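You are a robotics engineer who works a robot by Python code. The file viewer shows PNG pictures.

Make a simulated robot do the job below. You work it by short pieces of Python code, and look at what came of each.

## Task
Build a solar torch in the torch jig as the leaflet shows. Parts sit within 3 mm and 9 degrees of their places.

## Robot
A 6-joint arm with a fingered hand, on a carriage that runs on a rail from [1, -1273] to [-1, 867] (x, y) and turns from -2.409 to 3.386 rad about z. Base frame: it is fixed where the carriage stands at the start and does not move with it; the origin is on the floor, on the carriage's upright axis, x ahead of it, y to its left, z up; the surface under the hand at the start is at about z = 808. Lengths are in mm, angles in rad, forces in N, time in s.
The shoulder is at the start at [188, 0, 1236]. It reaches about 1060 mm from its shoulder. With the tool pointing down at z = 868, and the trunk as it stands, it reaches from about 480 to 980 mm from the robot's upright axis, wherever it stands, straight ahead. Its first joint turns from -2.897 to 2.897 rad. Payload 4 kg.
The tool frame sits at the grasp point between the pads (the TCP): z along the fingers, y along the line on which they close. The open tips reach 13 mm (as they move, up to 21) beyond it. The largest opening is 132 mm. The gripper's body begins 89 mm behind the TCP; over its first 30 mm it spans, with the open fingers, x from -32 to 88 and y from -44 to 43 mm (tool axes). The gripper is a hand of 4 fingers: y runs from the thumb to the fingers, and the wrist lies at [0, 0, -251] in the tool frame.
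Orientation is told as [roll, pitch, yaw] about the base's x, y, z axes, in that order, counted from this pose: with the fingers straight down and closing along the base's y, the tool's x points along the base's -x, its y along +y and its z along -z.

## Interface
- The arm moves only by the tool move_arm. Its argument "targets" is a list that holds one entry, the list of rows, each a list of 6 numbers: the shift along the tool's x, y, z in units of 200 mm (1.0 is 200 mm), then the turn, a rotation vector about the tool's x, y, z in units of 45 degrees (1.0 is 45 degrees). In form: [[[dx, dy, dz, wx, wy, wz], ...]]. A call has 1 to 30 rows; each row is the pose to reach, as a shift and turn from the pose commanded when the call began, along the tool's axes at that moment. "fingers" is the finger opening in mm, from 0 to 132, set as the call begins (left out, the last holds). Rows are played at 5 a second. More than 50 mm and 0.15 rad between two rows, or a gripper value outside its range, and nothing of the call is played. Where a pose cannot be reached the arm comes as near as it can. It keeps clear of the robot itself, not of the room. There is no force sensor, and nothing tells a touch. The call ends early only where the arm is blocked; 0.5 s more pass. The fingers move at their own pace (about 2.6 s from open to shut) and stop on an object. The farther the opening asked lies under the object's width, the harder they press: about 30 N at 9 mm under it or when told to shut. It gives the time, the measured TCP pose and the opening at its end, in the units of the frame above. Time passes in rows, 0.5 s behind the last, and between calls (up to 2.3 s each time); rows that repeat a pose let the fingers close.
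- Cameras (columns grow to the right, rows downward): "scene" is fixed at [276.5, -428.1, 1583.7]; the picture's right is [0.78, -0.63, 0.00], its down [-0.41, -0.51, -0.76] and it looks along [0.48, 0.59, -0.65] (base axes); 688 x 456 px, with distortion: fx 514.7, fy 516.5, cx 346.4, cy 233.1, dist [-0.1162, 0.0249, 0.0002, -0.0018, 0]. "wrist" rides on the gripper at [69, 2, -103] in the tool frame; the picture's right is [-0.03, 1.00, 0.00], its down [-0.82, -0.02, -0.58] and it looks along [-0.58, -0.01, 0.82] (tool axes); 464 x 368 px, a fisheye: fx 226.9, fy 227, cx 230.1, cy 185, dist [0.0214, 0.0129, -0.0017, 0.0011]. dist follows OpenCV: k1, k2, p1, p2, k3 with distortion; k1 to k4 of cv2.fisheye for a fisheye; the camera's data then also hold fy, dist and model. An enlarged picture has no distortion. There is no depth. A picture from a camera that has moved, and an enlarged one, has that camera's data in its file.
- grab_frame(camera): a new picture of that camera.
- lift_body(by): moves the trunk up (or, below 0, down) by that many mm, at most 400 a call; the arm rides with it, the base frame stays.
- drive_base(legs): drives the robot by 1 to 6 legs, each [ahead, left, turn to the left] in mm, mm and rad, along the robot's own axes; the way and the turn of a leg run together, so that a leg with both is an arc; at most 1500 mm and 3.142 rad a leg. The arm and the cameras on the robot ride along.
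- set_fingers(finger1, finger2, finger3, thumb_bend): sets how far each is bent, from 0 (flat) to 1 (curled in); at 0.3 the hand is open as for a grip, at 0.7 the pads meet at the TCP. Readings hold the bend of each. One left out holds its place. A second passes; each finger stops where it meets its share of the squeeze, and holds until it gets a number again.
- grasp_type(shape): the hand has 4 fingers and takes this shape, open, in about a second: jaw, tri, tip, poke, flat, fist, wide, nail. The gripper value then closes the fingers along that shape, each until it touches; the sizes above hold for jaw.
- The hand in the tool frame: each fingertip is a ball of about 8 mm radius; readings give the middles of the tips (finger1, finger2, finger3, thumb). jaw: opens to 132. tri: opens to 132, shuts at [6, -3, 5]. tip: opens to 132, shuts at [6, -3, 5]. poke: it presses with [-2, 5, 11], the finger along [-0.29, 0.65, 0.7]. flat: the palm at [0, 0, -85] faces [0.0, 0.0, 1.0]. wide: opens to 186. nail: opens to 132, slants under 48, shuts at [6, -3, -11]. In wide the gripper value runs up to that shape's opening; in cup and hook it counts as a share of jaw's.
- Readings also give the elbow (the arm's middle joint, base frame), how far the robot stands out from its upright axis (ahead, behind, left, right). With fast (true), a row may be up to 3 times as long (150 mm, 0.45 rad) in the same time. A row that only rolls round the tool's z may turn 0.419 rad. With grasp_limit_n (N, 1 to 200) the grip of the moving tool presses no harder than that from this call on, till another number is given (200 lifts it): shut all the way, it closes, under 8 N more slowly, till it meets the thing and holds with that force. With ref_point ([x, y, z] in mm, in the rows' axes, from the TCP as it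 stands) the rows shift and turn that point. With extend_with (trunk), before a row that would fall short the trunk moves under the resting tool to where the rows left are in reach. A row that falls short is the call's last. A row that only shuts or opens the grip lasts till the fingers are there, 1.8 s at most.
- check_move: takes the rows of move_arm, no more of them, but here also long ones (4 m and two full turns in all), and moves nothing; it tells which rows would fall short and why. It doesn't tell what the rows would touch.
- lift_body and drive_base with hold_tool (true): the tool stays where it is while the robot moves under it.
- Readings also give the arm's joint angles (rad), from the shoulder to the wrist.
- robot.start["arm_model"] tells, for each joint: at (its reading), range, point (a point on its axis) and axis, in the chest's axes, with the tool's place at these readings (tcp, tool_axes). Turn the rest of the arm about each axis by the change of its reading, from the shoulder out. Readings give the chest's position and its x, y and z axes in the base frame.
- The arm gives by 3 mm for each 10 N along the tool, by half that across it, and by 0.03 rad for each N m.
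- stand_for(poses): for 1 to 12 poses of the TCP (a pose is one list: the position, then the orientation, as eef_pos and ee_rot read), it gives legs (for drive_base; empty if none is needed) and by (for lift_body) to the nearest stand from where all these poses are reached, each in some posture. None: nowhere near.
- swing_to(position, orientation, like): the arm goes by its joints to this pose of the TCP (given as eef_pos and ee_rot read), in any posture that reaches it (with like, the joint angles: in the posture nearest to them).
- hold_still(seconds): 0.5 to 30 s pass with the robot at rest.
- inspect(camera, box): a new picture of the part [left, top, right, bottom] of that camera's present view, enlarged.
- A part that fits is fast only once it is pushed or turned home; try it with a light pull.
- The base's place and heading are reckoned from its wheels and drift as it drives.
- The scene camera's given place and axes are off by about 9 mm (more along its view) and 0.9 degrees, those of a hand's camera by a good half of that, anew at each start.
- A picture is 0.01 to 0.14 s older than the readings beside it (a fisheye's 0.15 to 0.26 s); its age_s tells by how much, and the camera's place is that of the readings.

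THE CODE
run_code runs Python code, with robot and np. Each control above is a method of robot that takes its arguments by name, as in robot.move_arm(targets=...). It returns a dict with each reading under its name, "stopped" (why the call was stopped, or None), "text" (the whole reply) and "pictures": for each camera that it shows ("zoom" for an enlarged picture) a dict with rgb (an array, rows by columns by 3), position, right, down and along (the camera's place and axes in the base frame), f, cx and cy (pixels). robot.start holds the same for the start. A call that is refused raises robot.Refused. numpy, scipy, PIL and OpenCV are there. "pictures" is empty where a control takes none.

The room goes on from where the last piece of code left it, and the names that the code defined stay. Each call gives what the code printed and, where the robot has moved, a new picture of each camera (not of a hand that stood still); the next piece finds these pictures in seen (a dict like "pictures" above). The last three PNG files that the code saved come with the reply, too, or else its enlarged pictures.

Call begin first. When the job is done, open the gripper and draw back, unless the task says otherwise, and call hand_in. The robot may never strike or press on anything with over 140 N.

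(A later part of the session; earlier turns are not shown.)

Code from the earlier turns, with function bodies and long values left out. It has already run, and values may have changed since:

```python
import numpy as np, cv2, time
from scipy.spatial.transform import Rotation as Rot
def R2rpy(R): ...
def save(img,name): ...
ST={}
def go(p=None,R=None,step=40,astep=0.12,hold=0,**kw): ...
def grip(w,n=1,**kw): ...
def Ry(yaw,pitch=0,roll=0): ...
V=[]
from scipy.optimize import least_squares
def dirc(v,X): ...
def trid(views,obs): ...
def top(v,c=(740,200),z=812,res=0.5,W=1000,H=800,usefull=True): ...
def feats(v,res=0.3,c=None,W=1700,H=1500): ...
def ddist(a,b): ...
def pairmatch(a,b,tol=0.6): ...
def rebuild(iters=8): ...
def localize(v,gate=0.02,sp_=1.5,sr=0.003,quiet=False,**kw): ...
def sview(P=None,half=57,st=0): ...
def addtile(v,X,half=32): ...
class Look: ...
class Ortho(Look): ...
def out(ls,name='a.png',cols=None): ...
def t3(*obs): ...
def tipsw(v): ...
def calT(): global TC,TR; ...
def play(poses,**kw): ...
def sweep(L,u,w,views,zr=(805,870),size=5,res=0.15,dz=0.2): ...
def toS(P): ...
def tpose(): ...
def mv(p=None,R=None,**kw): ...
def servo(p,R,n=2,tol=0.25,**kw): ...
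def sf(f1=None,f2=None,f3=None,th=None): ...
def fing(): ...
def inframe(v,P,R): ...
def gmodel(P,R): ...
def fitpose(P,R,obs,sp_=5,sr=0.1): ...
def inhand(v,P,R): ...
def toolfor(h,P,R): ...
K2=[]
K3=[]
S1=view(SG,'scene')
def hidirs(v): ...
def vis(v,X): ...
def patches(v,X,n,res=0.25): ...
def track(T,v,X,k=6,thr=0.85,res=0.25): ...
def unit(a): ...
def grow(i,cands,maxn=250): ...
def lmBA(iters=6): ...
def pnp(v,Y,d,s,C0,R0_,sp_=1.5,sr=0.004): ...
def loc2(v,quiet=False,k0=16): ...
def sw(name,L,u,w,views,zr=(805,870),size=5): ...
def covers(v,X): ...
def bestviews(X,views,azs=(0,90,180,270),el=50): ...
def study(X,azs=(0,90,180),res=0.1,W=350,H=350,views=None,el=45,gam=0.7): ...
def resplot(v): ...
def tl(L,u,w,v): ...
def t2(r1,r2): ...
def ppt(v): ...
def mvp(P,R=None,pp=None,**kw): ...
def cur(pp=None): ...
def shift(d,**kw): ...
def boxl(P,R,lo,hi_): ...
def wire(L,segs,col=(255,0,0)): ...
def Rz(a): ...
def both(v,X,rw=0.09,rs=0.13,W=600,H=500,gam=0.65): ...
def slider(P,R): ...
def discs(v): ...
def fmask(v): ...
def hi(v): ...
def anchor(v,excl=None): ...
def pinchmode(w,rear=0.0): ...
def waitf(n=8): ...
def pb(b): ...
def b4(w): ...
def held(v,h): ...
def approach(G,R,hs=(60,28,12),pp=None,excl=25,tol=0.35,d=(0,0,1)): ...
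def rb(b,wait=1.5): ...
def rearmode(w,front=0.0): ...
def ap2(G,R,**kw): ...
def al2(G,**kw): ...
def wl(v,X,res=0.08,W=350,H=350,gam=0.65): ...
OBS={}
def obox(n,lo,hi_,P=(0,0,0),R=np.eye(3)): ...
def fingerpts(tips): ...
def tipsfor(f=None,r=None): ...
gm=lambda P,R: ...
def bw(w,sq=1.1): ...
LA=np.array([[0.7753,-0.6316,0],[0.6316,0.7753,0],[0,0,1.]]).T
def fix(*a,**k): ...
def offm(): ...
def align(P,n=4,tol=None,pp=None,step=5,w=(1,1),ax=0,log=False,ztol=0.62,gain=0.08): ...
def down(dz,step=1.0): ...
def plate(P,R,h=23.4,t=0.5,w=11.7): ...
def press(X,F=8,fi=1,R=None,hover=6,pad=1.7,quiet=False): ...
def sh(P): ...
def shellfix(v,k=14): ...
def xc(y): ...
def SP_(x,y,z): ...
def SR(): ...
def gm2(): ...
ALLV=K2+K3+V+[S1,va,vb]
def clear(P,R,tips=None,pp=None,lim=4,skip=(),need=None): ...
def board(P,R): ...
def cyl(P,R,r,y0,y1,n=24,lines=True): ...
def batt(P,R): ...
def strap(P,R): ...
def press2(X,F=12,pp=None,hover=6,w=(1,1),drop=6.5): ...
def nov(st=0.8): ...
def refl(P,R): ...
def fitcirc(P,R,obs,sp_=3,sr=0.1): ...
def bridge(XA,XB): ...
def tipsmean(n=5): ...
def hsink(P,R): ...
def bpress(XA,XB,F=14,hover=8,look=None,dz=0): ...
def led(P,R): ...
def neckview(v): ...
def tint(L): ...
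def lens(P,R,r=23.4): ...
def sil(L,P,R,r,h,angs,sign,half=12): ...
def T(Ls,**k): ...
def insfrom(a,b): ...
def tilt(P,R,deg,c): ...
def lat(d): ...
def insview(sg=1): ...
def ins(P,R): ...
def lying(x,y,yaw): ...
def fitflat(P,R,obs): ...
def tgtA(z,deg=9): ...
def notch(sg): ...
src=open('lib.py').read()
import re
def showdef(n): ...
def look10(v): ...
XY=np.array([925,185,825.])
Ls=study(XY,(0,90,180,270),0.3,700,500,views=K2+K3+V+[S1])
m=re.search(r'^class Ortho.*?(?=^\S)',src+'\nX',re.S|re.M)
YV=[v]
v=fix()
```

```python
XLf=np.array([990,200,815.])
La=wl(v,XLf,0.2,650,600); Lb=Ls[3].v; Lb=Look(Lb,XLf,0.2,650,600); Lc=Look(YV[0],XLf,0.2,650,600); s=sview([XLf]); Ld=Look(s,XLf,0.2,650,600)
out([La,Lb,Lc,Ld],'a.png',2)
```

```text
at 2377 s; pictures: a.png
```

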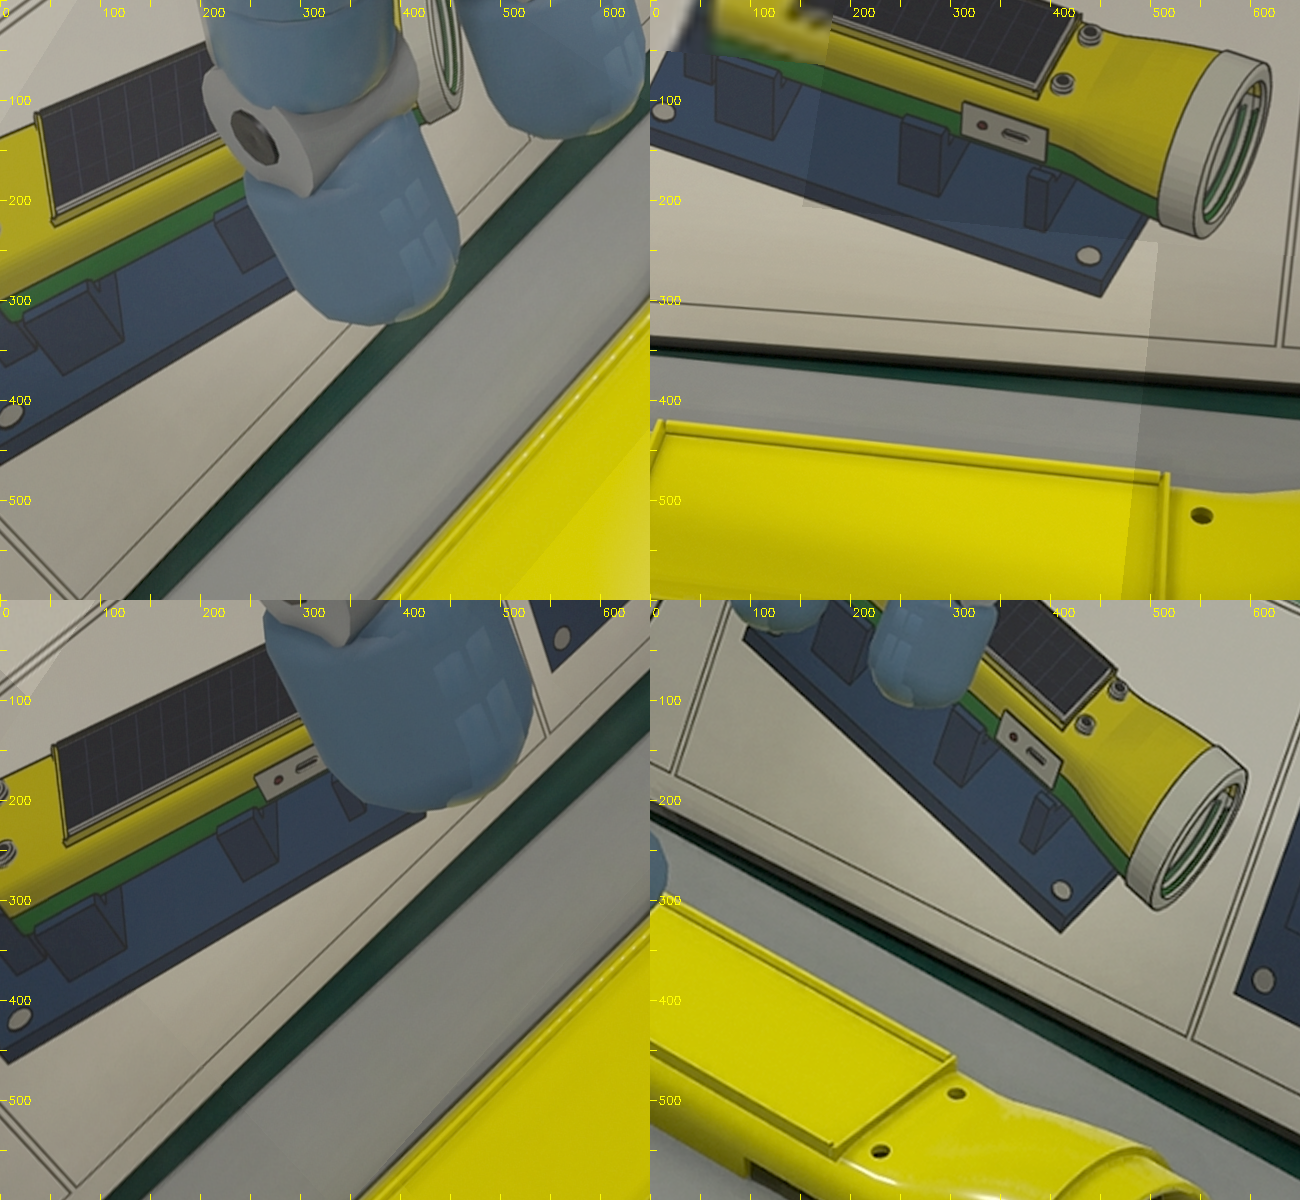

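```python
print(t3((Lb,626,346),(Lc,545,136),(Ld,538,435)))
print(t3((La,80,594),(Lc,77,587),(Ld,26,176)))
print(t3((Lb,332,125),(Lc,279,180),(Ld,364,137)))
print(t3((Lb,451,296),(Lc,425,220),(Ld,411,332)))
print(t3((La,10,416),(Lb,13,112),(Lc,20,420)))
```

```text
(array([984.68, 140.66, 815.55]), array([0.24, 0.04, 0.26]))
(array([980.29, 272.11, 815.45]), array([0.71, 0.4 , 0.32]))
(array([1001.82,  200.04,  849.14]), array([0.16, 0.08, 0.11]))
(array([986.89, 175.13, 821.72]), array([0.27, 0.56, 0.29]))
(array([999.05, 261.74, 848.2 ]), array([0.07, 0.02, 0.07]))
at 2377 s; pictures: none, as the robot has not moved
```

```python
obox('leaflet',[0,-10,0],[30,400,300],[972,0,803],Rot.from_rotvec([0,np.radians(30),0]).as_matrix())
obox('insAin',[-14.2,-2.4,0],[14.2,2.5,15.9],*tgtA(837,0))
YP=np.array([922.3,155.4,809.45]); YR=Rz(0.05)
YH=np.array([[-10.93,0,16.55],[10.93,0,16.55],[-10.93,109.6,16.55],[10.93,109.6,16.55]])
def circ(c,r,n=24): t=np.linspace(0,2*np.pi,n+1); return np.array(c,float)+r*np.stack([np.cos(t),np.sin(t),0*t],1)
def yel(P,R):
    S=[circ(h,1.75) for h in YH]
    S+=[np.array([[-17.2,5.2,19],[17.2,5.2,19],[17.2,90.6,19],[-17.2,90.6,19],[-17.2,5.2,19]])]
    for sg in (-1,1):
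        S+=[np.array([[sg*20.35,-8,0],[sg*20.35,2,0],[sg*20.35,2,5.8],[sg*20.35,26.3,5.8],[sg*20.35,26.3,0],[sg*20.35,116.5,0],[0,116.5,0]])]
    t=np.linspace(0,np.pi,25)
    S+=[np.stack([26*np.cos(t),0*t-52.1,26*np.sin(t)],1),np.stack([27.6*np.cos(t),0*t-40.8,27.6*np.sin(t)],1)]
    return [P+s@R.T for s in S]
G=np.array([922.3,219.5,809.45+8.0]); RG=Ry(-90+0.05); PC=np.array([0,0,5.])
grip(56,5); waitf(); clear(G,RG,pp=PC,lim=8)
v=approach(G,RG,hs=(55,26),pp=PC,excl=100); YV.append(v)
a=Ortho(v,[921,190,826],0.15,1300,500,gam=0.8); wire(a,yel(YP,YR))
s=sview([[921,150,820],[921,230,820]]); b=Look(s,[921,185,820],0.16,1300,750); wire(b,yel(YP,YR))
out([a,b],'a.png',1)
```

```text
clear: ['table-thtip 5.9', 'tray-thtip -0.2', 'yellow-f1tip 1.9']
align n 27 err [0.28 0.02 0.14] rpy [ -0.02   0.04 -89.95]
at 2384 s; pictures: scene, wrist, a.png
```

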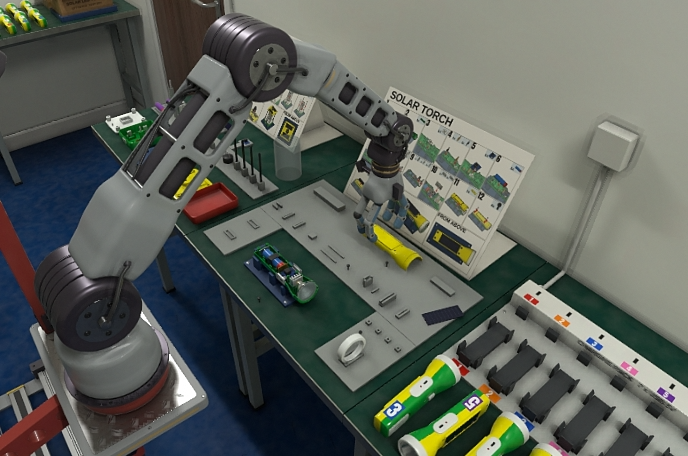

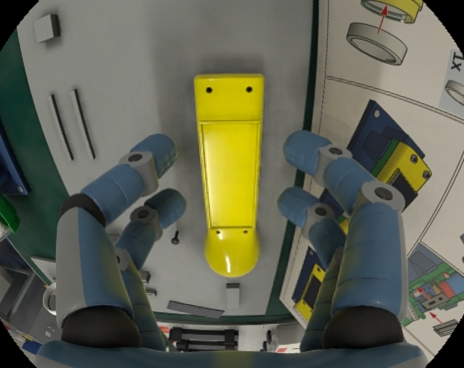

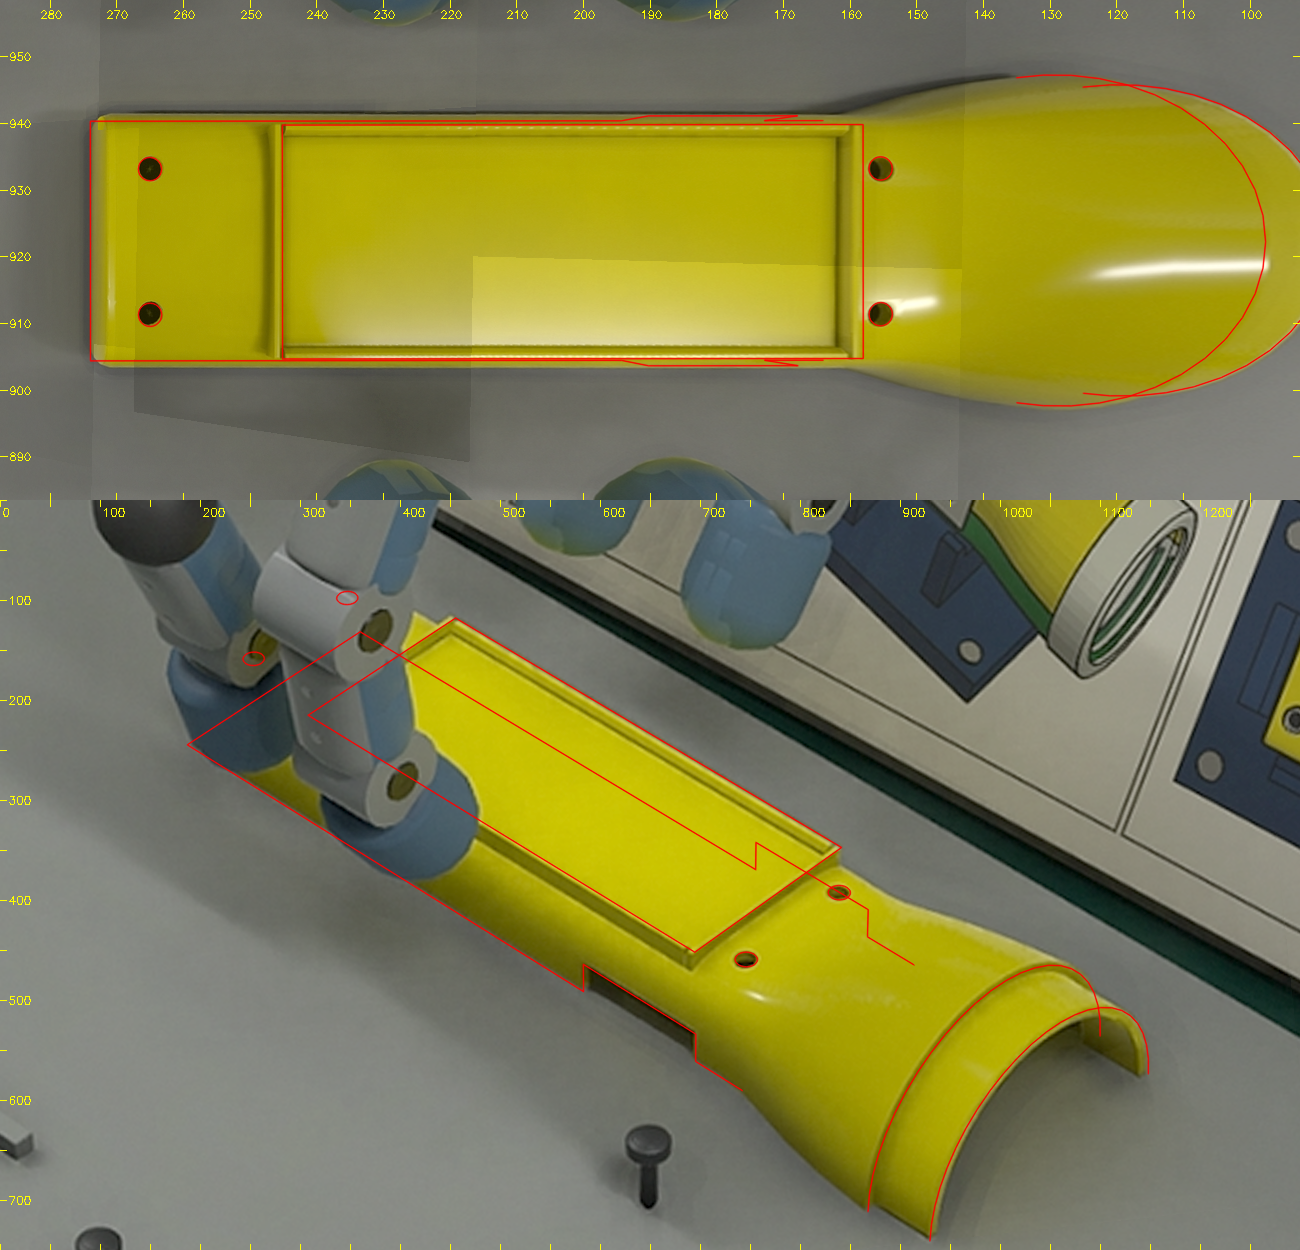

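```python
G[2]=809.45+7.2
v=align(G+[0,0,8],pp=PC,n=1,step=8); anchor(v,(G,100))
v=align(G,pp=PC,n=1,step=3); fing()
grip(46,4); waitf(); grip(20,8,grasp_limit_n=12); waitf(); v=fix(); fing()
hy=inhand(v,YP,YR)
a=Ortho(v,[921,190,826],0.15,1300,400,gam=0.8); wire(a,yel(YP,YR))
shift([0,0,4],step=1.5); v=fix(); fing(); P_,R_=held(v,hy)
a2=Ortho(v,[921,190,P_[2]+16.55],0.15,1300,400,gam=0.8); wire(a2,yel(P_,R_))
s=sview([[921,150,820],[921,230,820]]); b=Look(s,[921,185,820],0.16,1300,750); wire(b,yel(P_,R_))
out([a,a2,b],'a.png',1)
```

```text
align n 20 err [ 0.28 -0.01 -0.09] rpy [ -0.01  -0.03 -90.  ]
align n 18 err [ 0.26 -0.    0.11] rpy [  0.09   0.09 -90.  ]
tips [[18.2, 34.6, 5.0], [-17.7, 36.1, 4.8], [-18.0, -35.9, 4.5], [18.1, -36.0, 5.2]] bend [0.53, 0.53, 0.53, 0.53] open 55.5
loc 18/40 med 0.00056 sd 0.07 tool [922.13 219.54 821.64] [  0.17   0.02 -89.95] -cmd [-4.27  0.69 -2.21]
tips [[17.9, 25.6, 4.5], [-17.6, 26.0, 4.8], [-18.1, -25.0, 5.4], [18.2, -25.0, 5.0]] bend [0.59, 0.59, 0.59, 0.59] open 35.3
loc 12/44 med 0.00033 sd 0.28 tool [921.88 220.06 823.76] [ -0.37   0.   -89.97] -cmd [-4.52  1.21 -4.08]
tips [[17.9, 25.6, 4.5], [-17.6, 26.0, 4.8], [-18.1, -25.0, 5.4], [18.2, -25.0, 5.0]] bend [0.59, 0.59, 0.59, 0.59] open 35.3
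at 2396 s; pictures: scene, wrist, a.png
```

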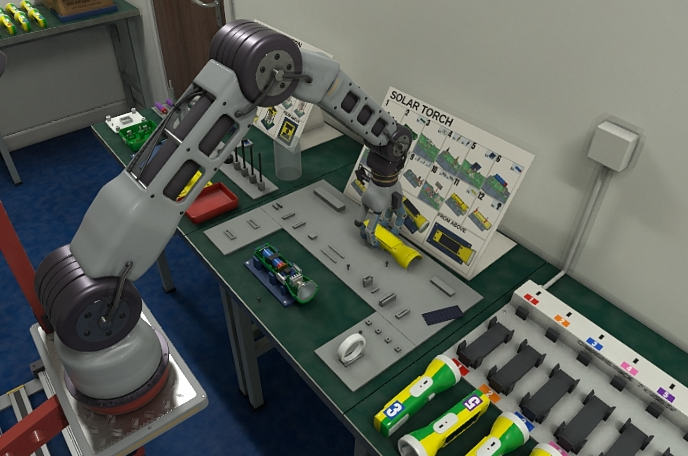

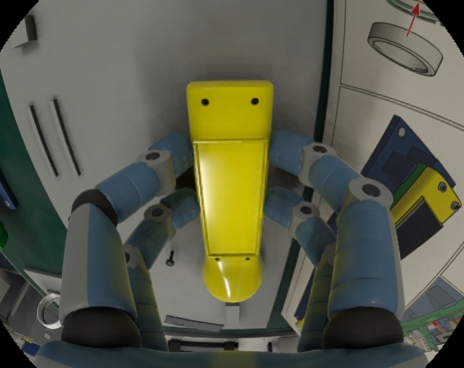

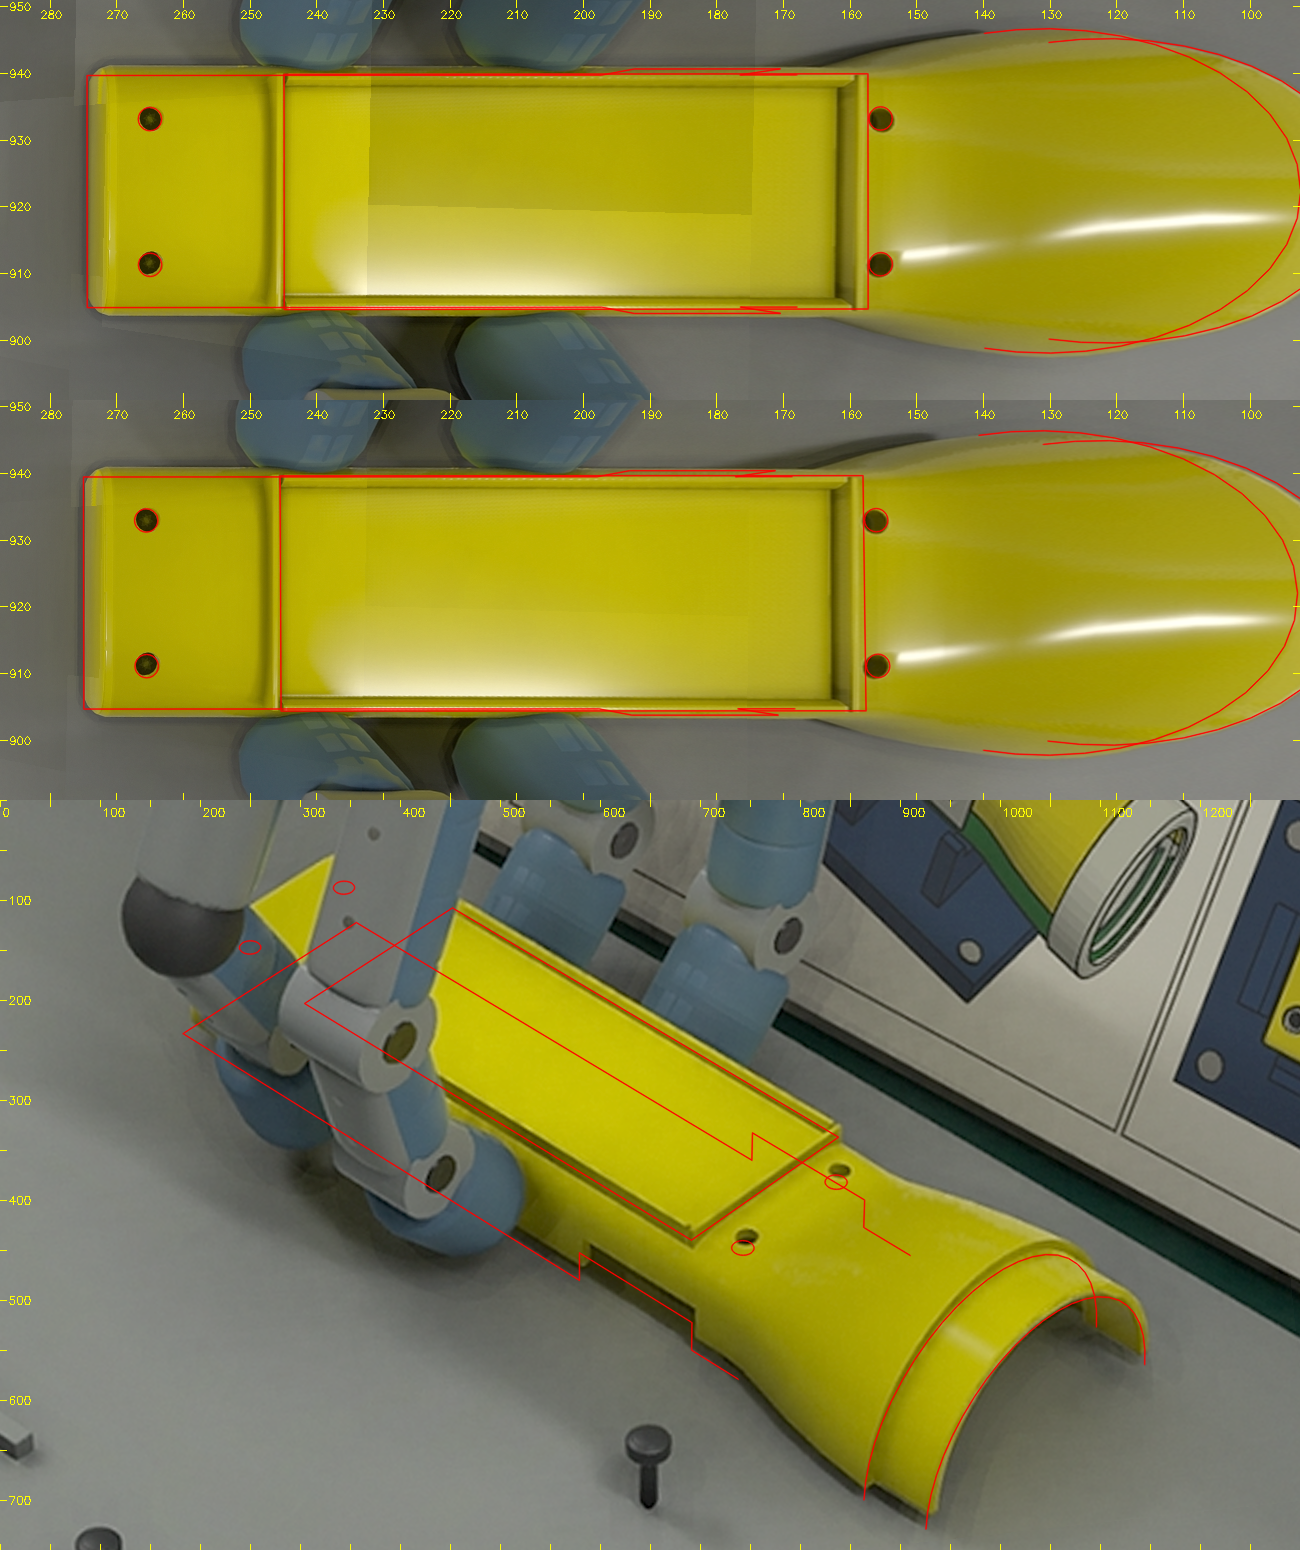

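```python
OBS.pop('yellow'); OBS.pop('yellowH')
shift([0,0,16],step=5); shift([-10,0,70],step=20)
def tgtY(dz=0): return SP_(0,209.82,845.6+dz),SR()
P_,R_=tgtY(45); p,R=toolfor(hy,P_,R_); print(p,np.degrees(R2rpy(R)))
mv([p[0],p[1],912],R,step=25); v=fix(); mv(p,R,step=10); v=fix(); fing()
P_,R_=held(v,hy)
a=Ortho(v,[670,245,P_[2]+16.55],0.15,1300,500,gam=0.8); wire(a,yel(P_,R_))
s=sview([[670,200,870],[670,280,870]]); b=Look(s,[670,235,868],0.16,1300,900); wire(b,yel(P_,R_)); b.dots(gm2())
out([a,b],'a.png',1)
```

```text
[669.73 273.53 902.79] [  0.17   0.02 -89.36]
loc 68/234 med 0.00049 sd 0.11 tool [673.62 272.38 914.  ] [  0.27  -0.14 -89.33] -cmd [-0.63  0.07 -2.08]
loc 66/178 med 0.00048 sd 0.11 tool [668.88 274.33 903.04] [  0.28  -0.12 -89.32] -cmd [-1.48  0.88 -1.82]
tips [[18.2, 24.8, 5.0], [-17.6, 26.0, 4.8], [-18.1, -25.0, 5.4], [18.2, -25.0, 5.0]] bend [0.6, 0.59, 0.6, 0.59] open 35.3
at 2403 s; pictures: scene, wrist, a.png
```

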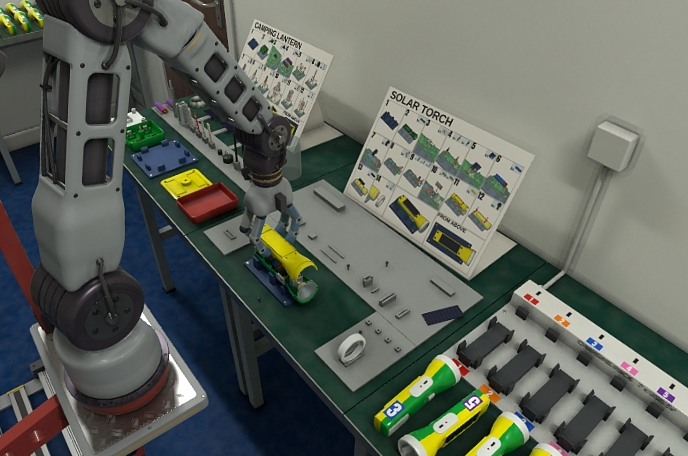

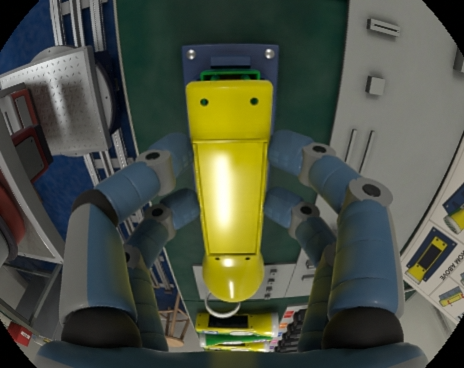

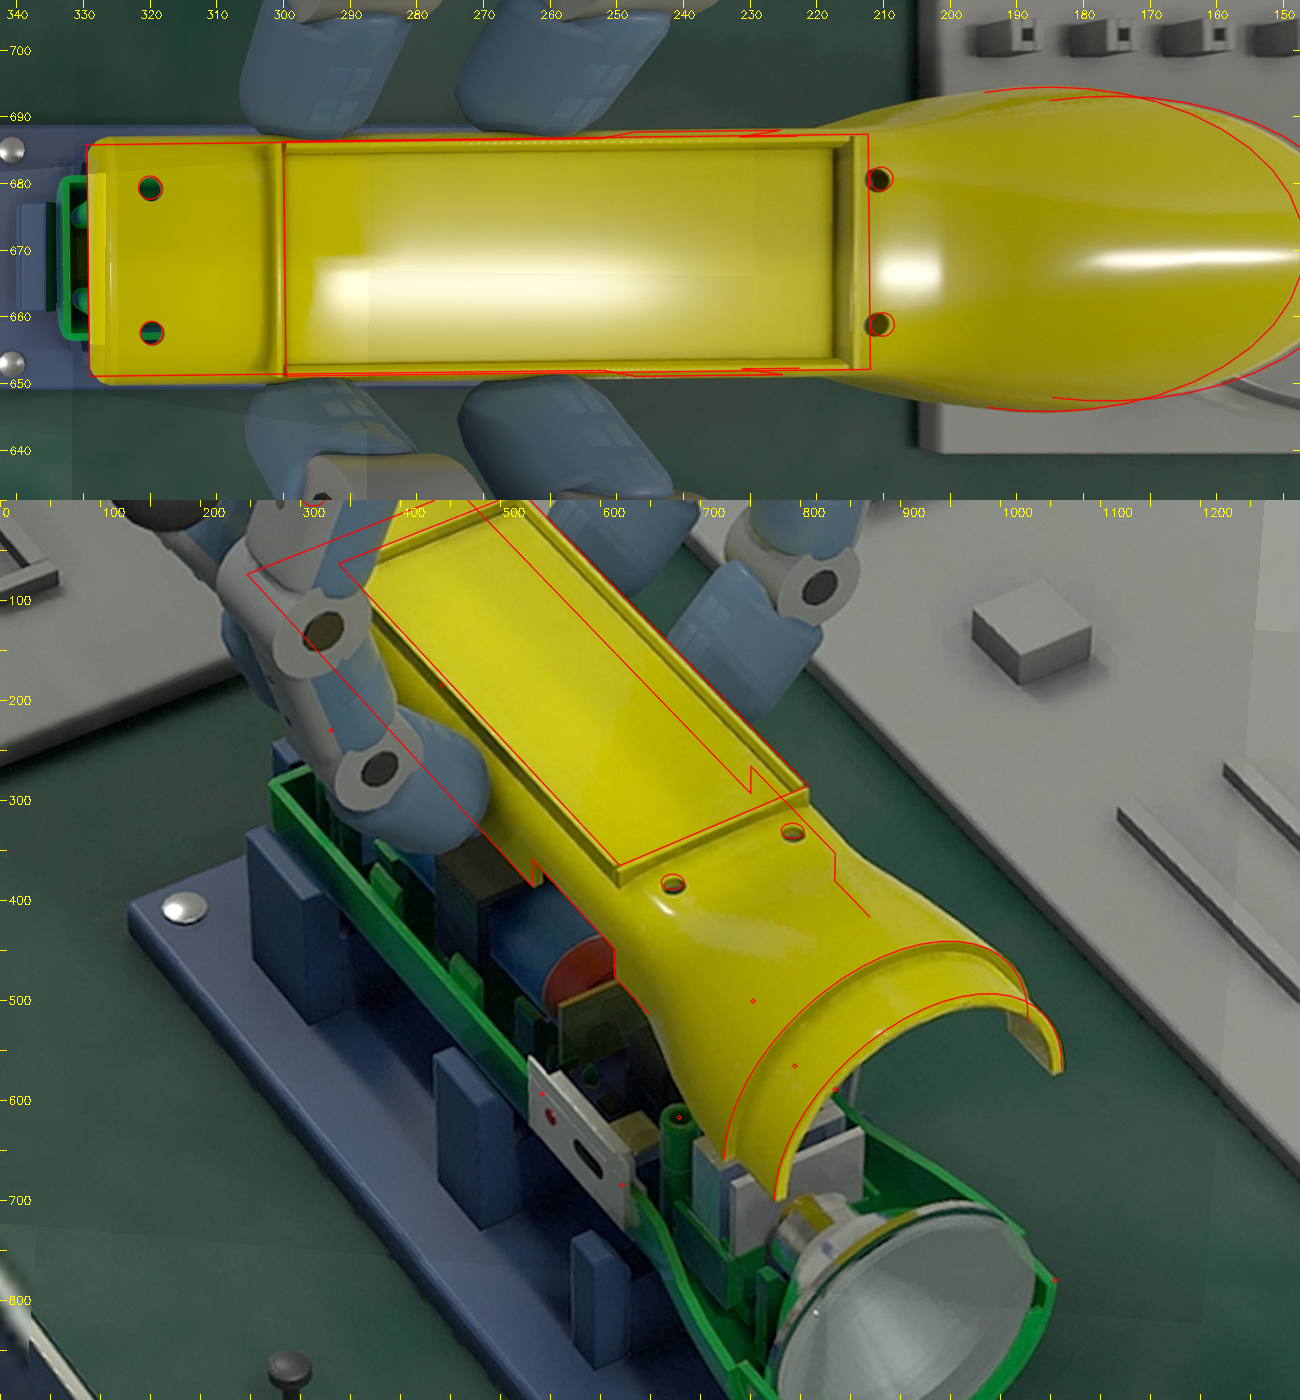

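```python
def blob(L,r0,c=None,n=48,rr=(0.6,1.35)):
    g=cv2.GaussianBlur(L.im[...,0].astype(np.float32),(0,0),1.5); c=np.array([(L.W-1)/2,(L.H-1)/2]) if c is None else np.array(c,float); r0=r0/L.res
    for it in range(4):
        t=np.linspace(0,2*np.pi,n,endpoint=False); rs=np.arange(rr[0]*r0,rr[1]*r0,0.5); D=np.stack([np.cos(t),np.sin(t)],1)
        Q=c+D[:,None]*rs[None,:,None]; I=cv2.remap(g,Q[...,0].astype(np.float32),Q[...,1].astype(np.float32),cv2.INTER_LINEAR)
        k=np.gradient(I,axis=1).argmax(1); E=c+D*rs[k][:,None]
        o=least_squares(lambda x:np.concatenate([np.linalg.norm(E-x[:2],axis=1)-x[2],[(x[2]-r0)*1.0]]),[*c,r0],loss='cauchy',f_scale=1.5); c=o.x[:2]
    return c,o.x[2]*L.res,E
def yholes(v,P,R,idx=range(4),res=0.04):
    Ls=[];ob=[]
    for i in idx:
        X=P+R@YH[i]; addtile(v,X,32) if v['cam']=='wrist' else None
        L=Ortho(v,X,res,200,200,gam=0.8); c,r,E=blob(L,1.7); ob.append((L,YH[i],c)); 
        for e in E: cv2.circle(L.im,(int(round(e[0])),int(round(e[1]))),0,(255,0,0),1)
        cv2.circle(L.im,(int(round(c[0])),int(round(c[1]))),2,(0,255,255),1); Ls.append(L); print(i,(L.pt(*c)-X)[:2],'r %.2f'%r,end=' | ')
    print(); return Ls,ob
L0,ob0=yholes(YV[-1].copy()|dict(cam='x'),YP,YR)
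L1,ob1=yholes(v,P_,R_); L2,ob2=yholes(s,P_,R_,[0,1])
out(L0+L1+L2,'a.png',4)
```

```text
0 [-0.01  0.03] r 1.82 | 1 [-0.17 -0.1 ] r 1.80 | 2 [0.28 0.05] r 1.65 | 3 [ 0.   -0.01] r 1.67 | 
0 [-0.09  0.9 ] r 1.82 | 1 [-0.25  0.61] r 1.83 | 2 [-0.11 -0.14] r 1.81 | 3 [-0.21 -0.14] r 1.79 | 
0 [-0.39 -1.  ] r 1.82 | 1 [-0.37 -0.81] r 1.74 |
at 2403 s; pictures: a.png
```

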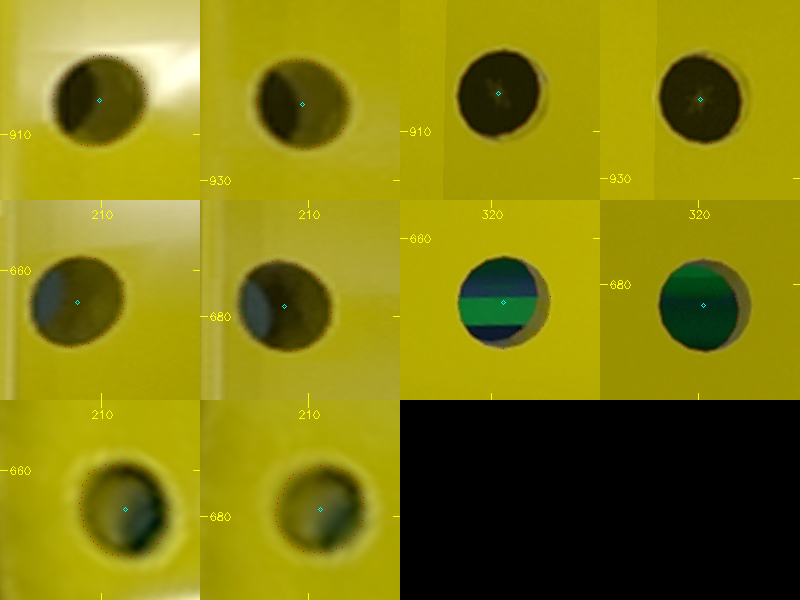

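```python
YC=np.array([0,64,8.])
def yfit(P,R,obs,sg):
    C=P+R@YC
    def pose(x): Q=Rot.from_rotvec(np.radians(x[3:])).as_matrix()@R; return C+x[:3]-Q@YC,Q
    def f(x):
        p,Q=pose(x); r=[]
        for (L,q,uv),s_ in zip(obs,sg): r+=list((L.px(p+Q@q)[0]-uv)*L.res/s_)
        return np.concatenate([r,x/np.array([0.6,0.25,0.5,2,0.8,1])])
    o=least_squares(f,np.zeros(6)); print('yfit',o.x,'res',o.fun[:-6].round(1)); return pose(o.x)
P2,R2=yfit(P_,R_,ob1+ob2,[.1,.1,.06,.06,.35,.35]); hy=inhand(v,P2,R2)
def yerr(v,dz=None):
    P,R=held(v,hy); T_,RT_=tgtY(0); o=[]
    for q in ([0,-50,0],[0,14,0],[0,68,0],[0,110,0]): o.append(RT_.T@(P+R@np.array(q,float)-T_-RT_@np.array(q,float)))
    print('head',o[0],'notch',o[1],'tabs',o[2],'tail',o[3],'rot',np.degrees(Rot.from_matrix(RT_.T@R).as_rotvec()))
yerr(v)
p,R=toolfor(hy,*tgtY(28)); mv(p,R,step=8); v=fix(); yerr(v)
```

```text
yfit [-0.09 -0.15 -0.41  0.26 -0.47  0.01] res [ 0.3 -0.1 -0.2 -0.2 -0.4  0.5  0.3 -0.4 -0.2  0.6 -0.2  0.4]
head [-0.75  0.67 44.62] notch [-0.8   0.67 44.75] tabs [-0.84  0.67 44.86] tail [-0.88  0.67 44.95] rot [ 0.12 -0.58  0.04]
loc 40/149 med 0.00048 sd 0.15 tool [669.8  272.67 886.12] [  0.25  -0.15 -89.32] -cmd [-1.54 -0.15 -1.89]
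head [ 0.13 -1.01 27.75] notch [ 0.09 -1.01 27.85] tabs [ 0.05 -1.01 27.93] tail [ 0.02 -1.01 28.  ] rot [ 0.09 -0.56  0.04]
at 2405 s; pictures: scene, wrist, 10962_zoom.png, 10963_zoom.png, 10964_zoom.png
```

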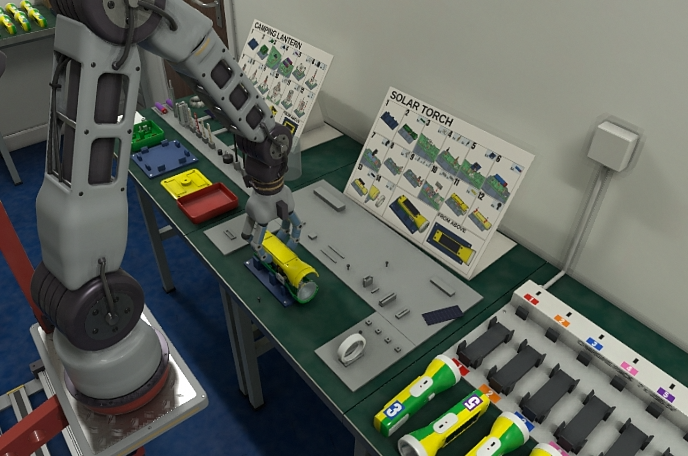

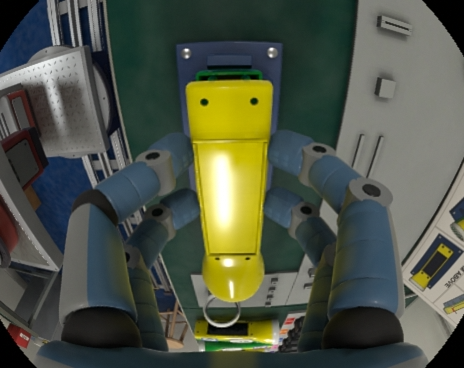

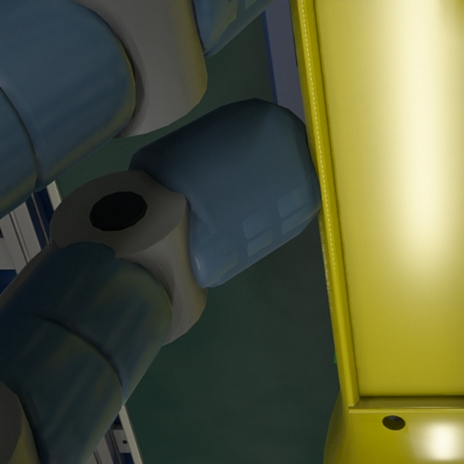

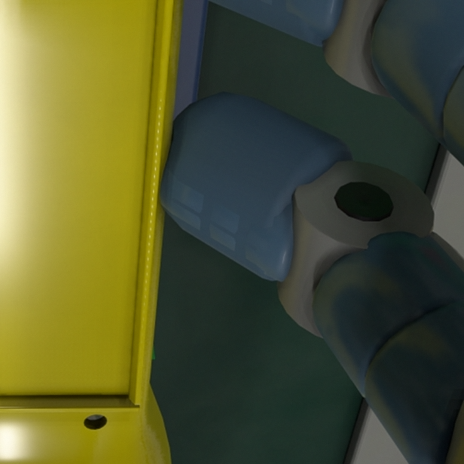

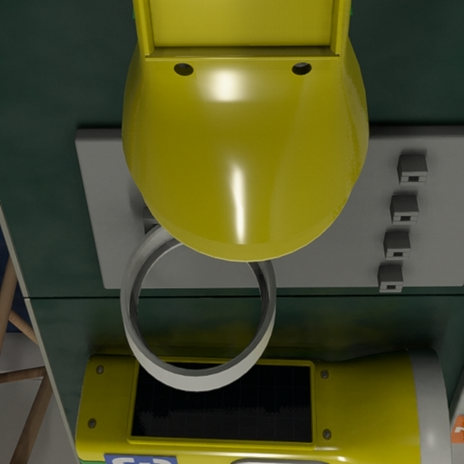

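```python
p,R=toolfor(hy,*tgtY(20)); mv(p,R,step=4); v=fix(); yerr(v)
ppy=hy[0]+hy[1]@np.array([0,40,0.]); TY=lambda dz: tgtY(dz)[0]+SR()@np.array([0,40,0.])
v=align(TY(20),pp=ppy,n=2,step=3); yerr(v)
v=align(TY(10),pp=ppy,n=2,step=2); yerr(v)
def ylook(v):
    P_,R_=held(v,hy)
    X=SP_(0,320,850); a=wl(v,X,0.08,700,450); a.line([SP_(-20.35,310,845.6),SP_(-20.35,326.2,845.6),SP_(20.35,326.2,845.6),SP_(20.35,310,845.6)],(0,255,255)); a.dots(gm2()[2:4],(0,255,255)); wire(a,yel(P_,R_))
    s=sview([SP_(-10,170,850),SP_(-20,225,850),SP_(-20,300,850)]); b=Look(s,SP_(-8,168,855),0.1,700,450,gam=0.65); c=Look(s,SP_(-20,226,850),0.08,700,550,gam=0.65); d=Look(s,SP_(-20,300,848),0.1,700,550,gam=0.65)
    out([a,b,c,d],'a.png',2); return a,b,c,d
Ls=ylook(v)
```

```text
loc 38/139 med 0.00052 sd 0.13 tool [669.73 274.44 878.  ] [ -0.53  -0.2  -89.33] -cmd [-1.66  0.59 -2.08]
head [-0.1   0.75 19.74] notch [-0.14  0.75 19.78] tabs [-0.17  0.75 19.81] tail [-0.2   0.75 19.84] rot [0.04 0.23 0.03]
align n 37 err [ 0.59  0.15 -0.2 ] rpy [ -0.54  -0.23 -89.34]
head [ 0.63  0.15 19.79] notch [ 0.61  0.15 19.8 ] tabs [ 0.58  0.15 19.81] tail [ 0.56  0.15 19.82] rot [0.01 0.23 0.03]
align n 34 err [0.4  0.14 0.04] rpy [ -0.28  -0.15 -89.33]
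head [0.46 0.14 9.9 ] notch [ 0.42  0.14 10.  ] tabs [ 0.38  0.14 10.08] tail [ 0.36  0.14 10.14] rot [ 0.09 -0.03  0.04]
at 2411 s; pictures: scene, wrist, a.png
```

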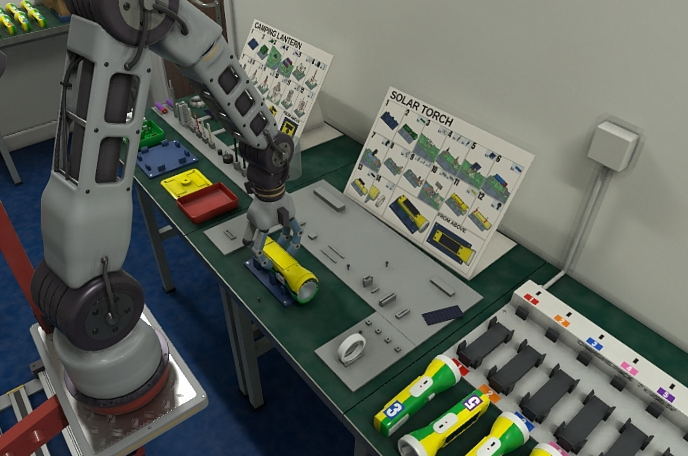

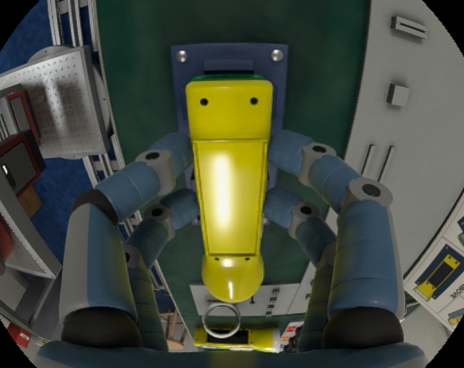

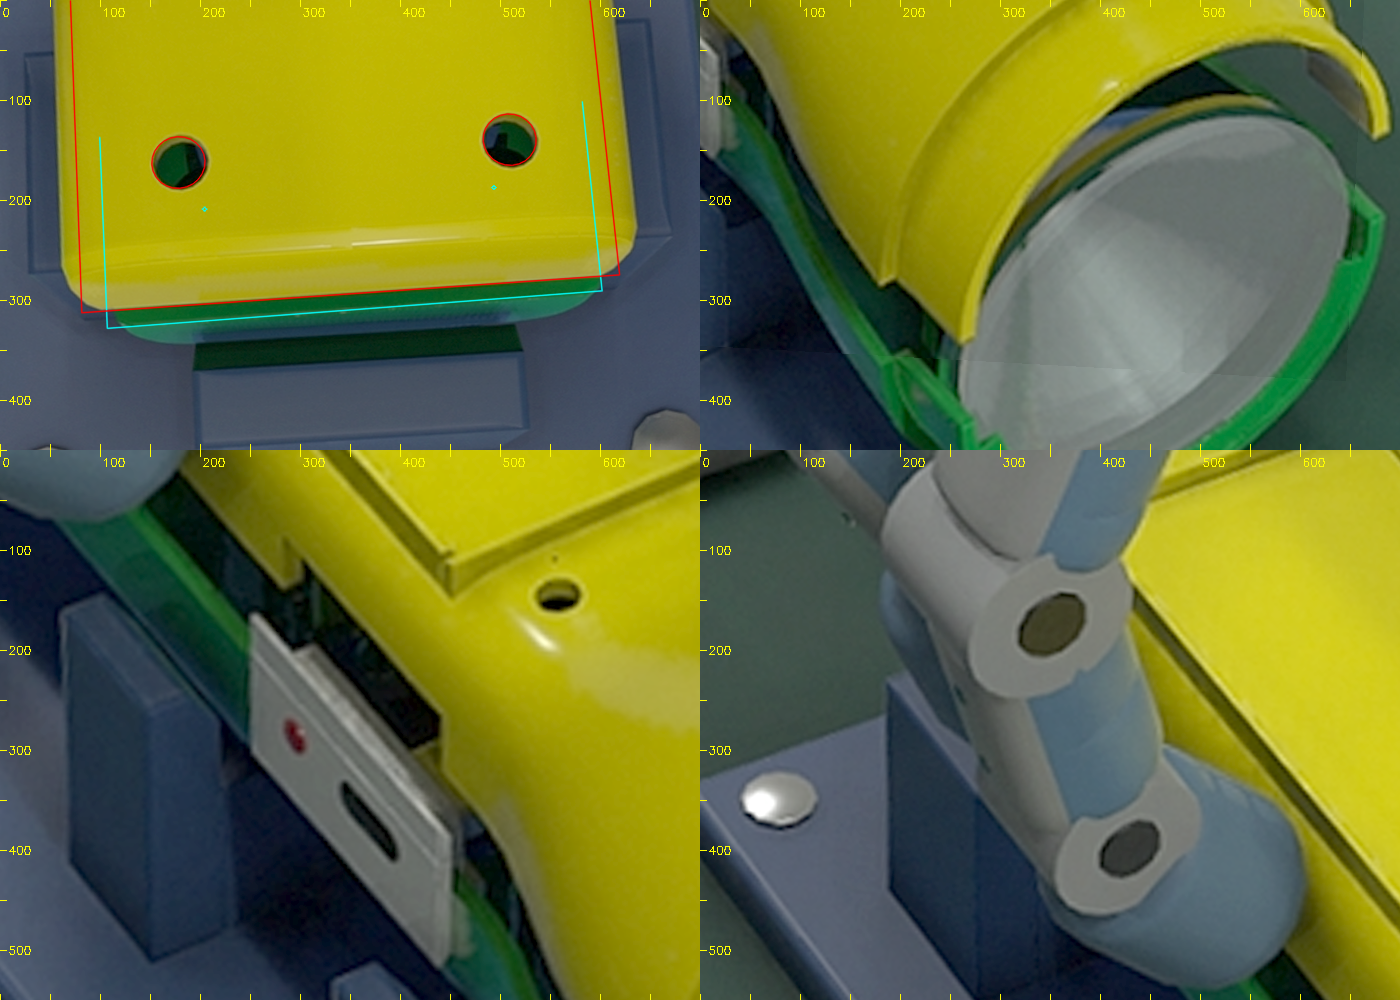

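```python
print(ST['cp'],LA)
lat([-1,0,0]); v=fix(quiet=True); yerr(v); print(ST['cp'])
save(np.zeros((8,8,3)),'a.png')
```

```text
[671.79 273.35 870.52] [[ 0.78  0.63  0.  ]
 [-0.63  0.78  0.  ]
 [ 0.    0.    1.  ]]
head [-1.01  0.03  9.77] notch [-1.04  0.03  9.86] tabs [-1.07  0.03  9.93] tail [-1.09  0.03  9.99] rot [ 0.08 -0.06  0.03]
[670.33 273.31 870.51]
at 2413 s; pictures: scene, wrist, a.png
```

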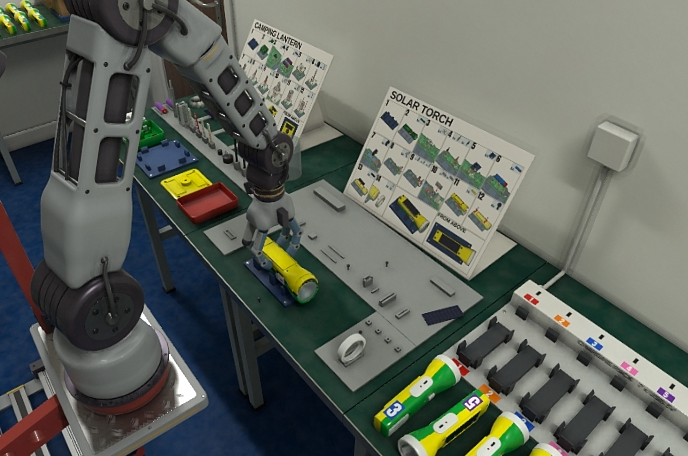

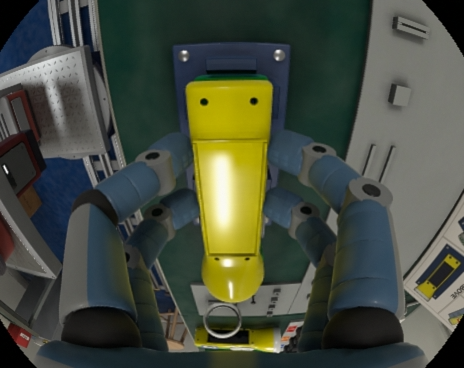

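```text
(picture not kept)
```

```python
lat([1.4,0,0]); 
go(ST['cp'],Rot.from_rotvec([0,np.radians(0.9),0]).as_matrix()@ST['cR']); v=fix(quiet=True); yerr(v)
down(2); v=fix(quiet=True); yerr(v); Ls=ylook(v)
```

```text
head [-0.17  0.11 10.21] notch [-0.23  0.11 10.18] tabs [-0.29  0.11 10.15] tail [-0.33  0.11 10.12] rot [-0.03  1.1   0.06]
head [-0.13  0.1   8.49] notch [-0.2   0.1   8.52] tabs [-0.26  0.1   8.54] tail [-0.3   0.1   8.56] rot [0.03 1.04 0.06]
at 2416 s; pictures: scene, wrist, a.png
```

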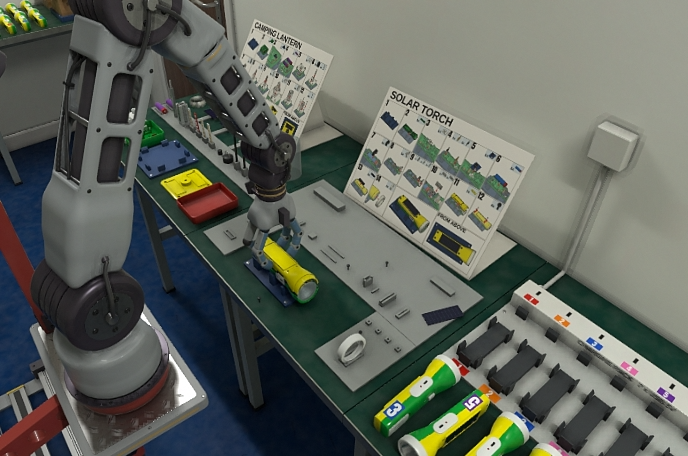

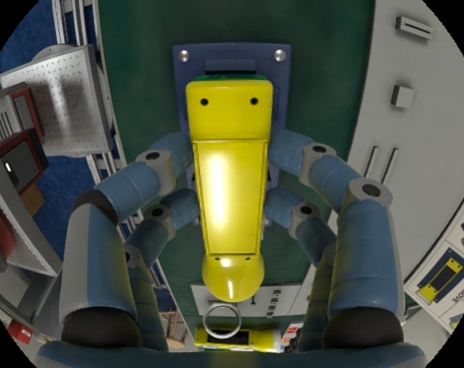

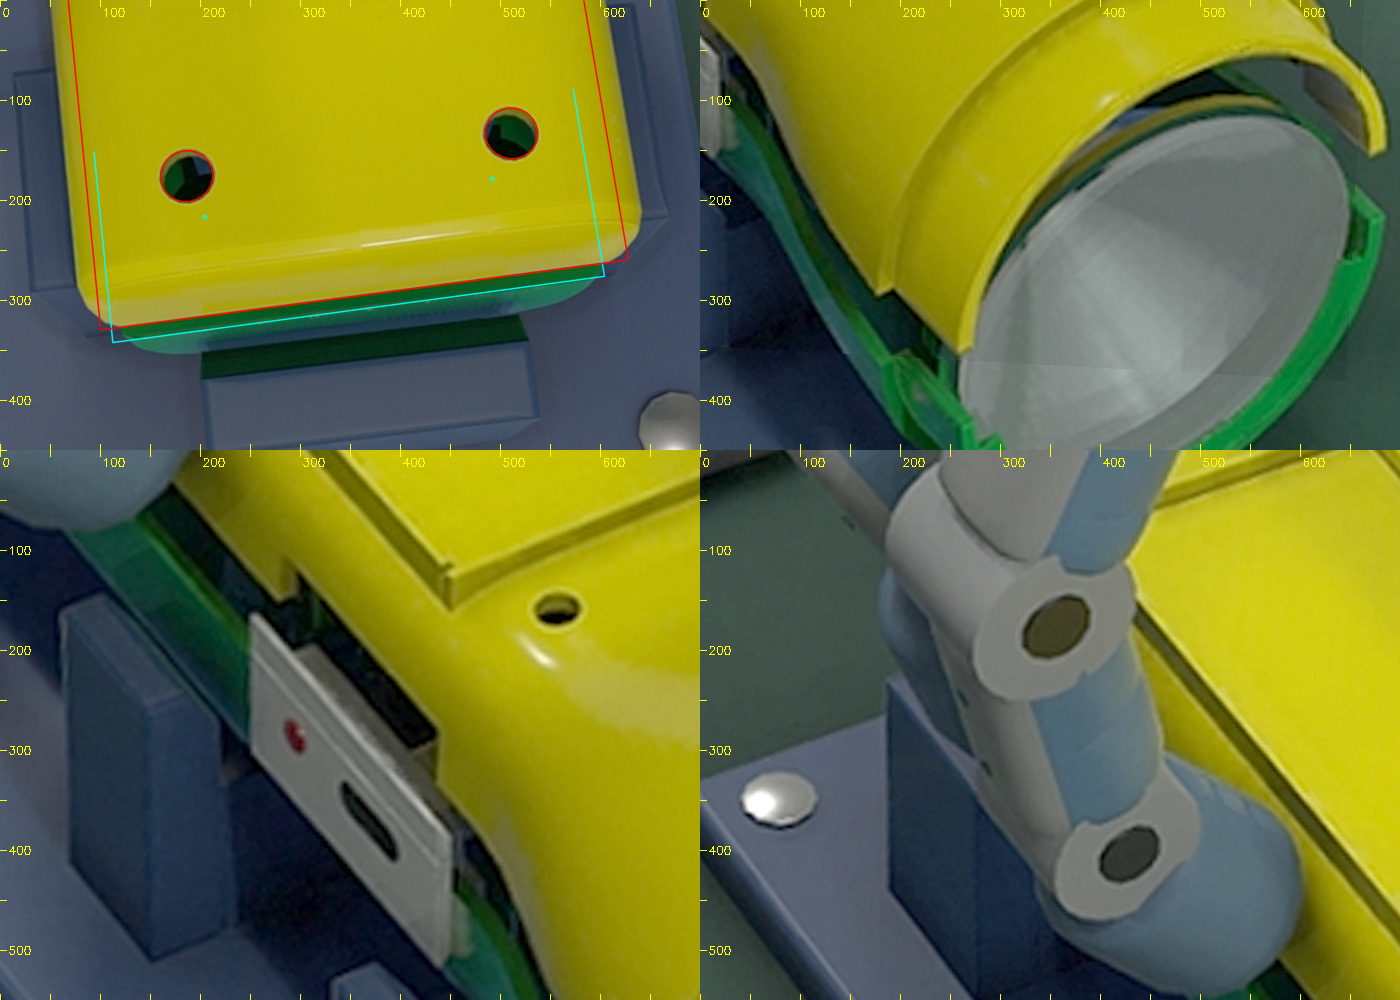

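```python
go(ST['cp'],Rot.from_rotvec([0,np.radians(-0.45),0]).as_matrix()@ST['cR']); v=fix(quiet=True); yerr(v)
down(2); v=fix(quiet=True); yerr(v); down(2); v=fix(); yerr(v); Ls=ylook(v); P_,R_=held(v,hy); _=yholes(v,P_,R_)
```

```text
head [-0.17  0.11  8.45] notch [-0.24  0.11  8.48] tabs [-0.3   0.11  8.5 ] tail [-0.35  0.11  8.52] rot [0.03 1.   0.06]
head [-0.72  0.75  6.39] notch [-0.78  0.75  6.44] tabs [-0.84  0.75  6.48] tail [-0.88  0.75  6.52] rot [0.04 1.13 0.06]
loc 41/157 med 0.00077 sd 0.07 tool [669.39 274.41 862.52] [ -1.48  -0.17 -89.3 ] -cmd [-1.83  0.58 -2.45]
head [-0.59  0.73  4.21] notch [-0.66  0.73  4.28] tabs [-0.72  0.73  4.34] tail [-0.76  0.73  4.39] rot [0.06 1.17 0.06]
0 [0.01 0.  ] r 1.83 | 1 [-0.07 -0.06] r 1.83 | 2 [0.05 0.08] r 1.79 | 3 [-0.15  0.23] r 1.61 |
at 2421 s; pictures: scene, wrist, a.png
```

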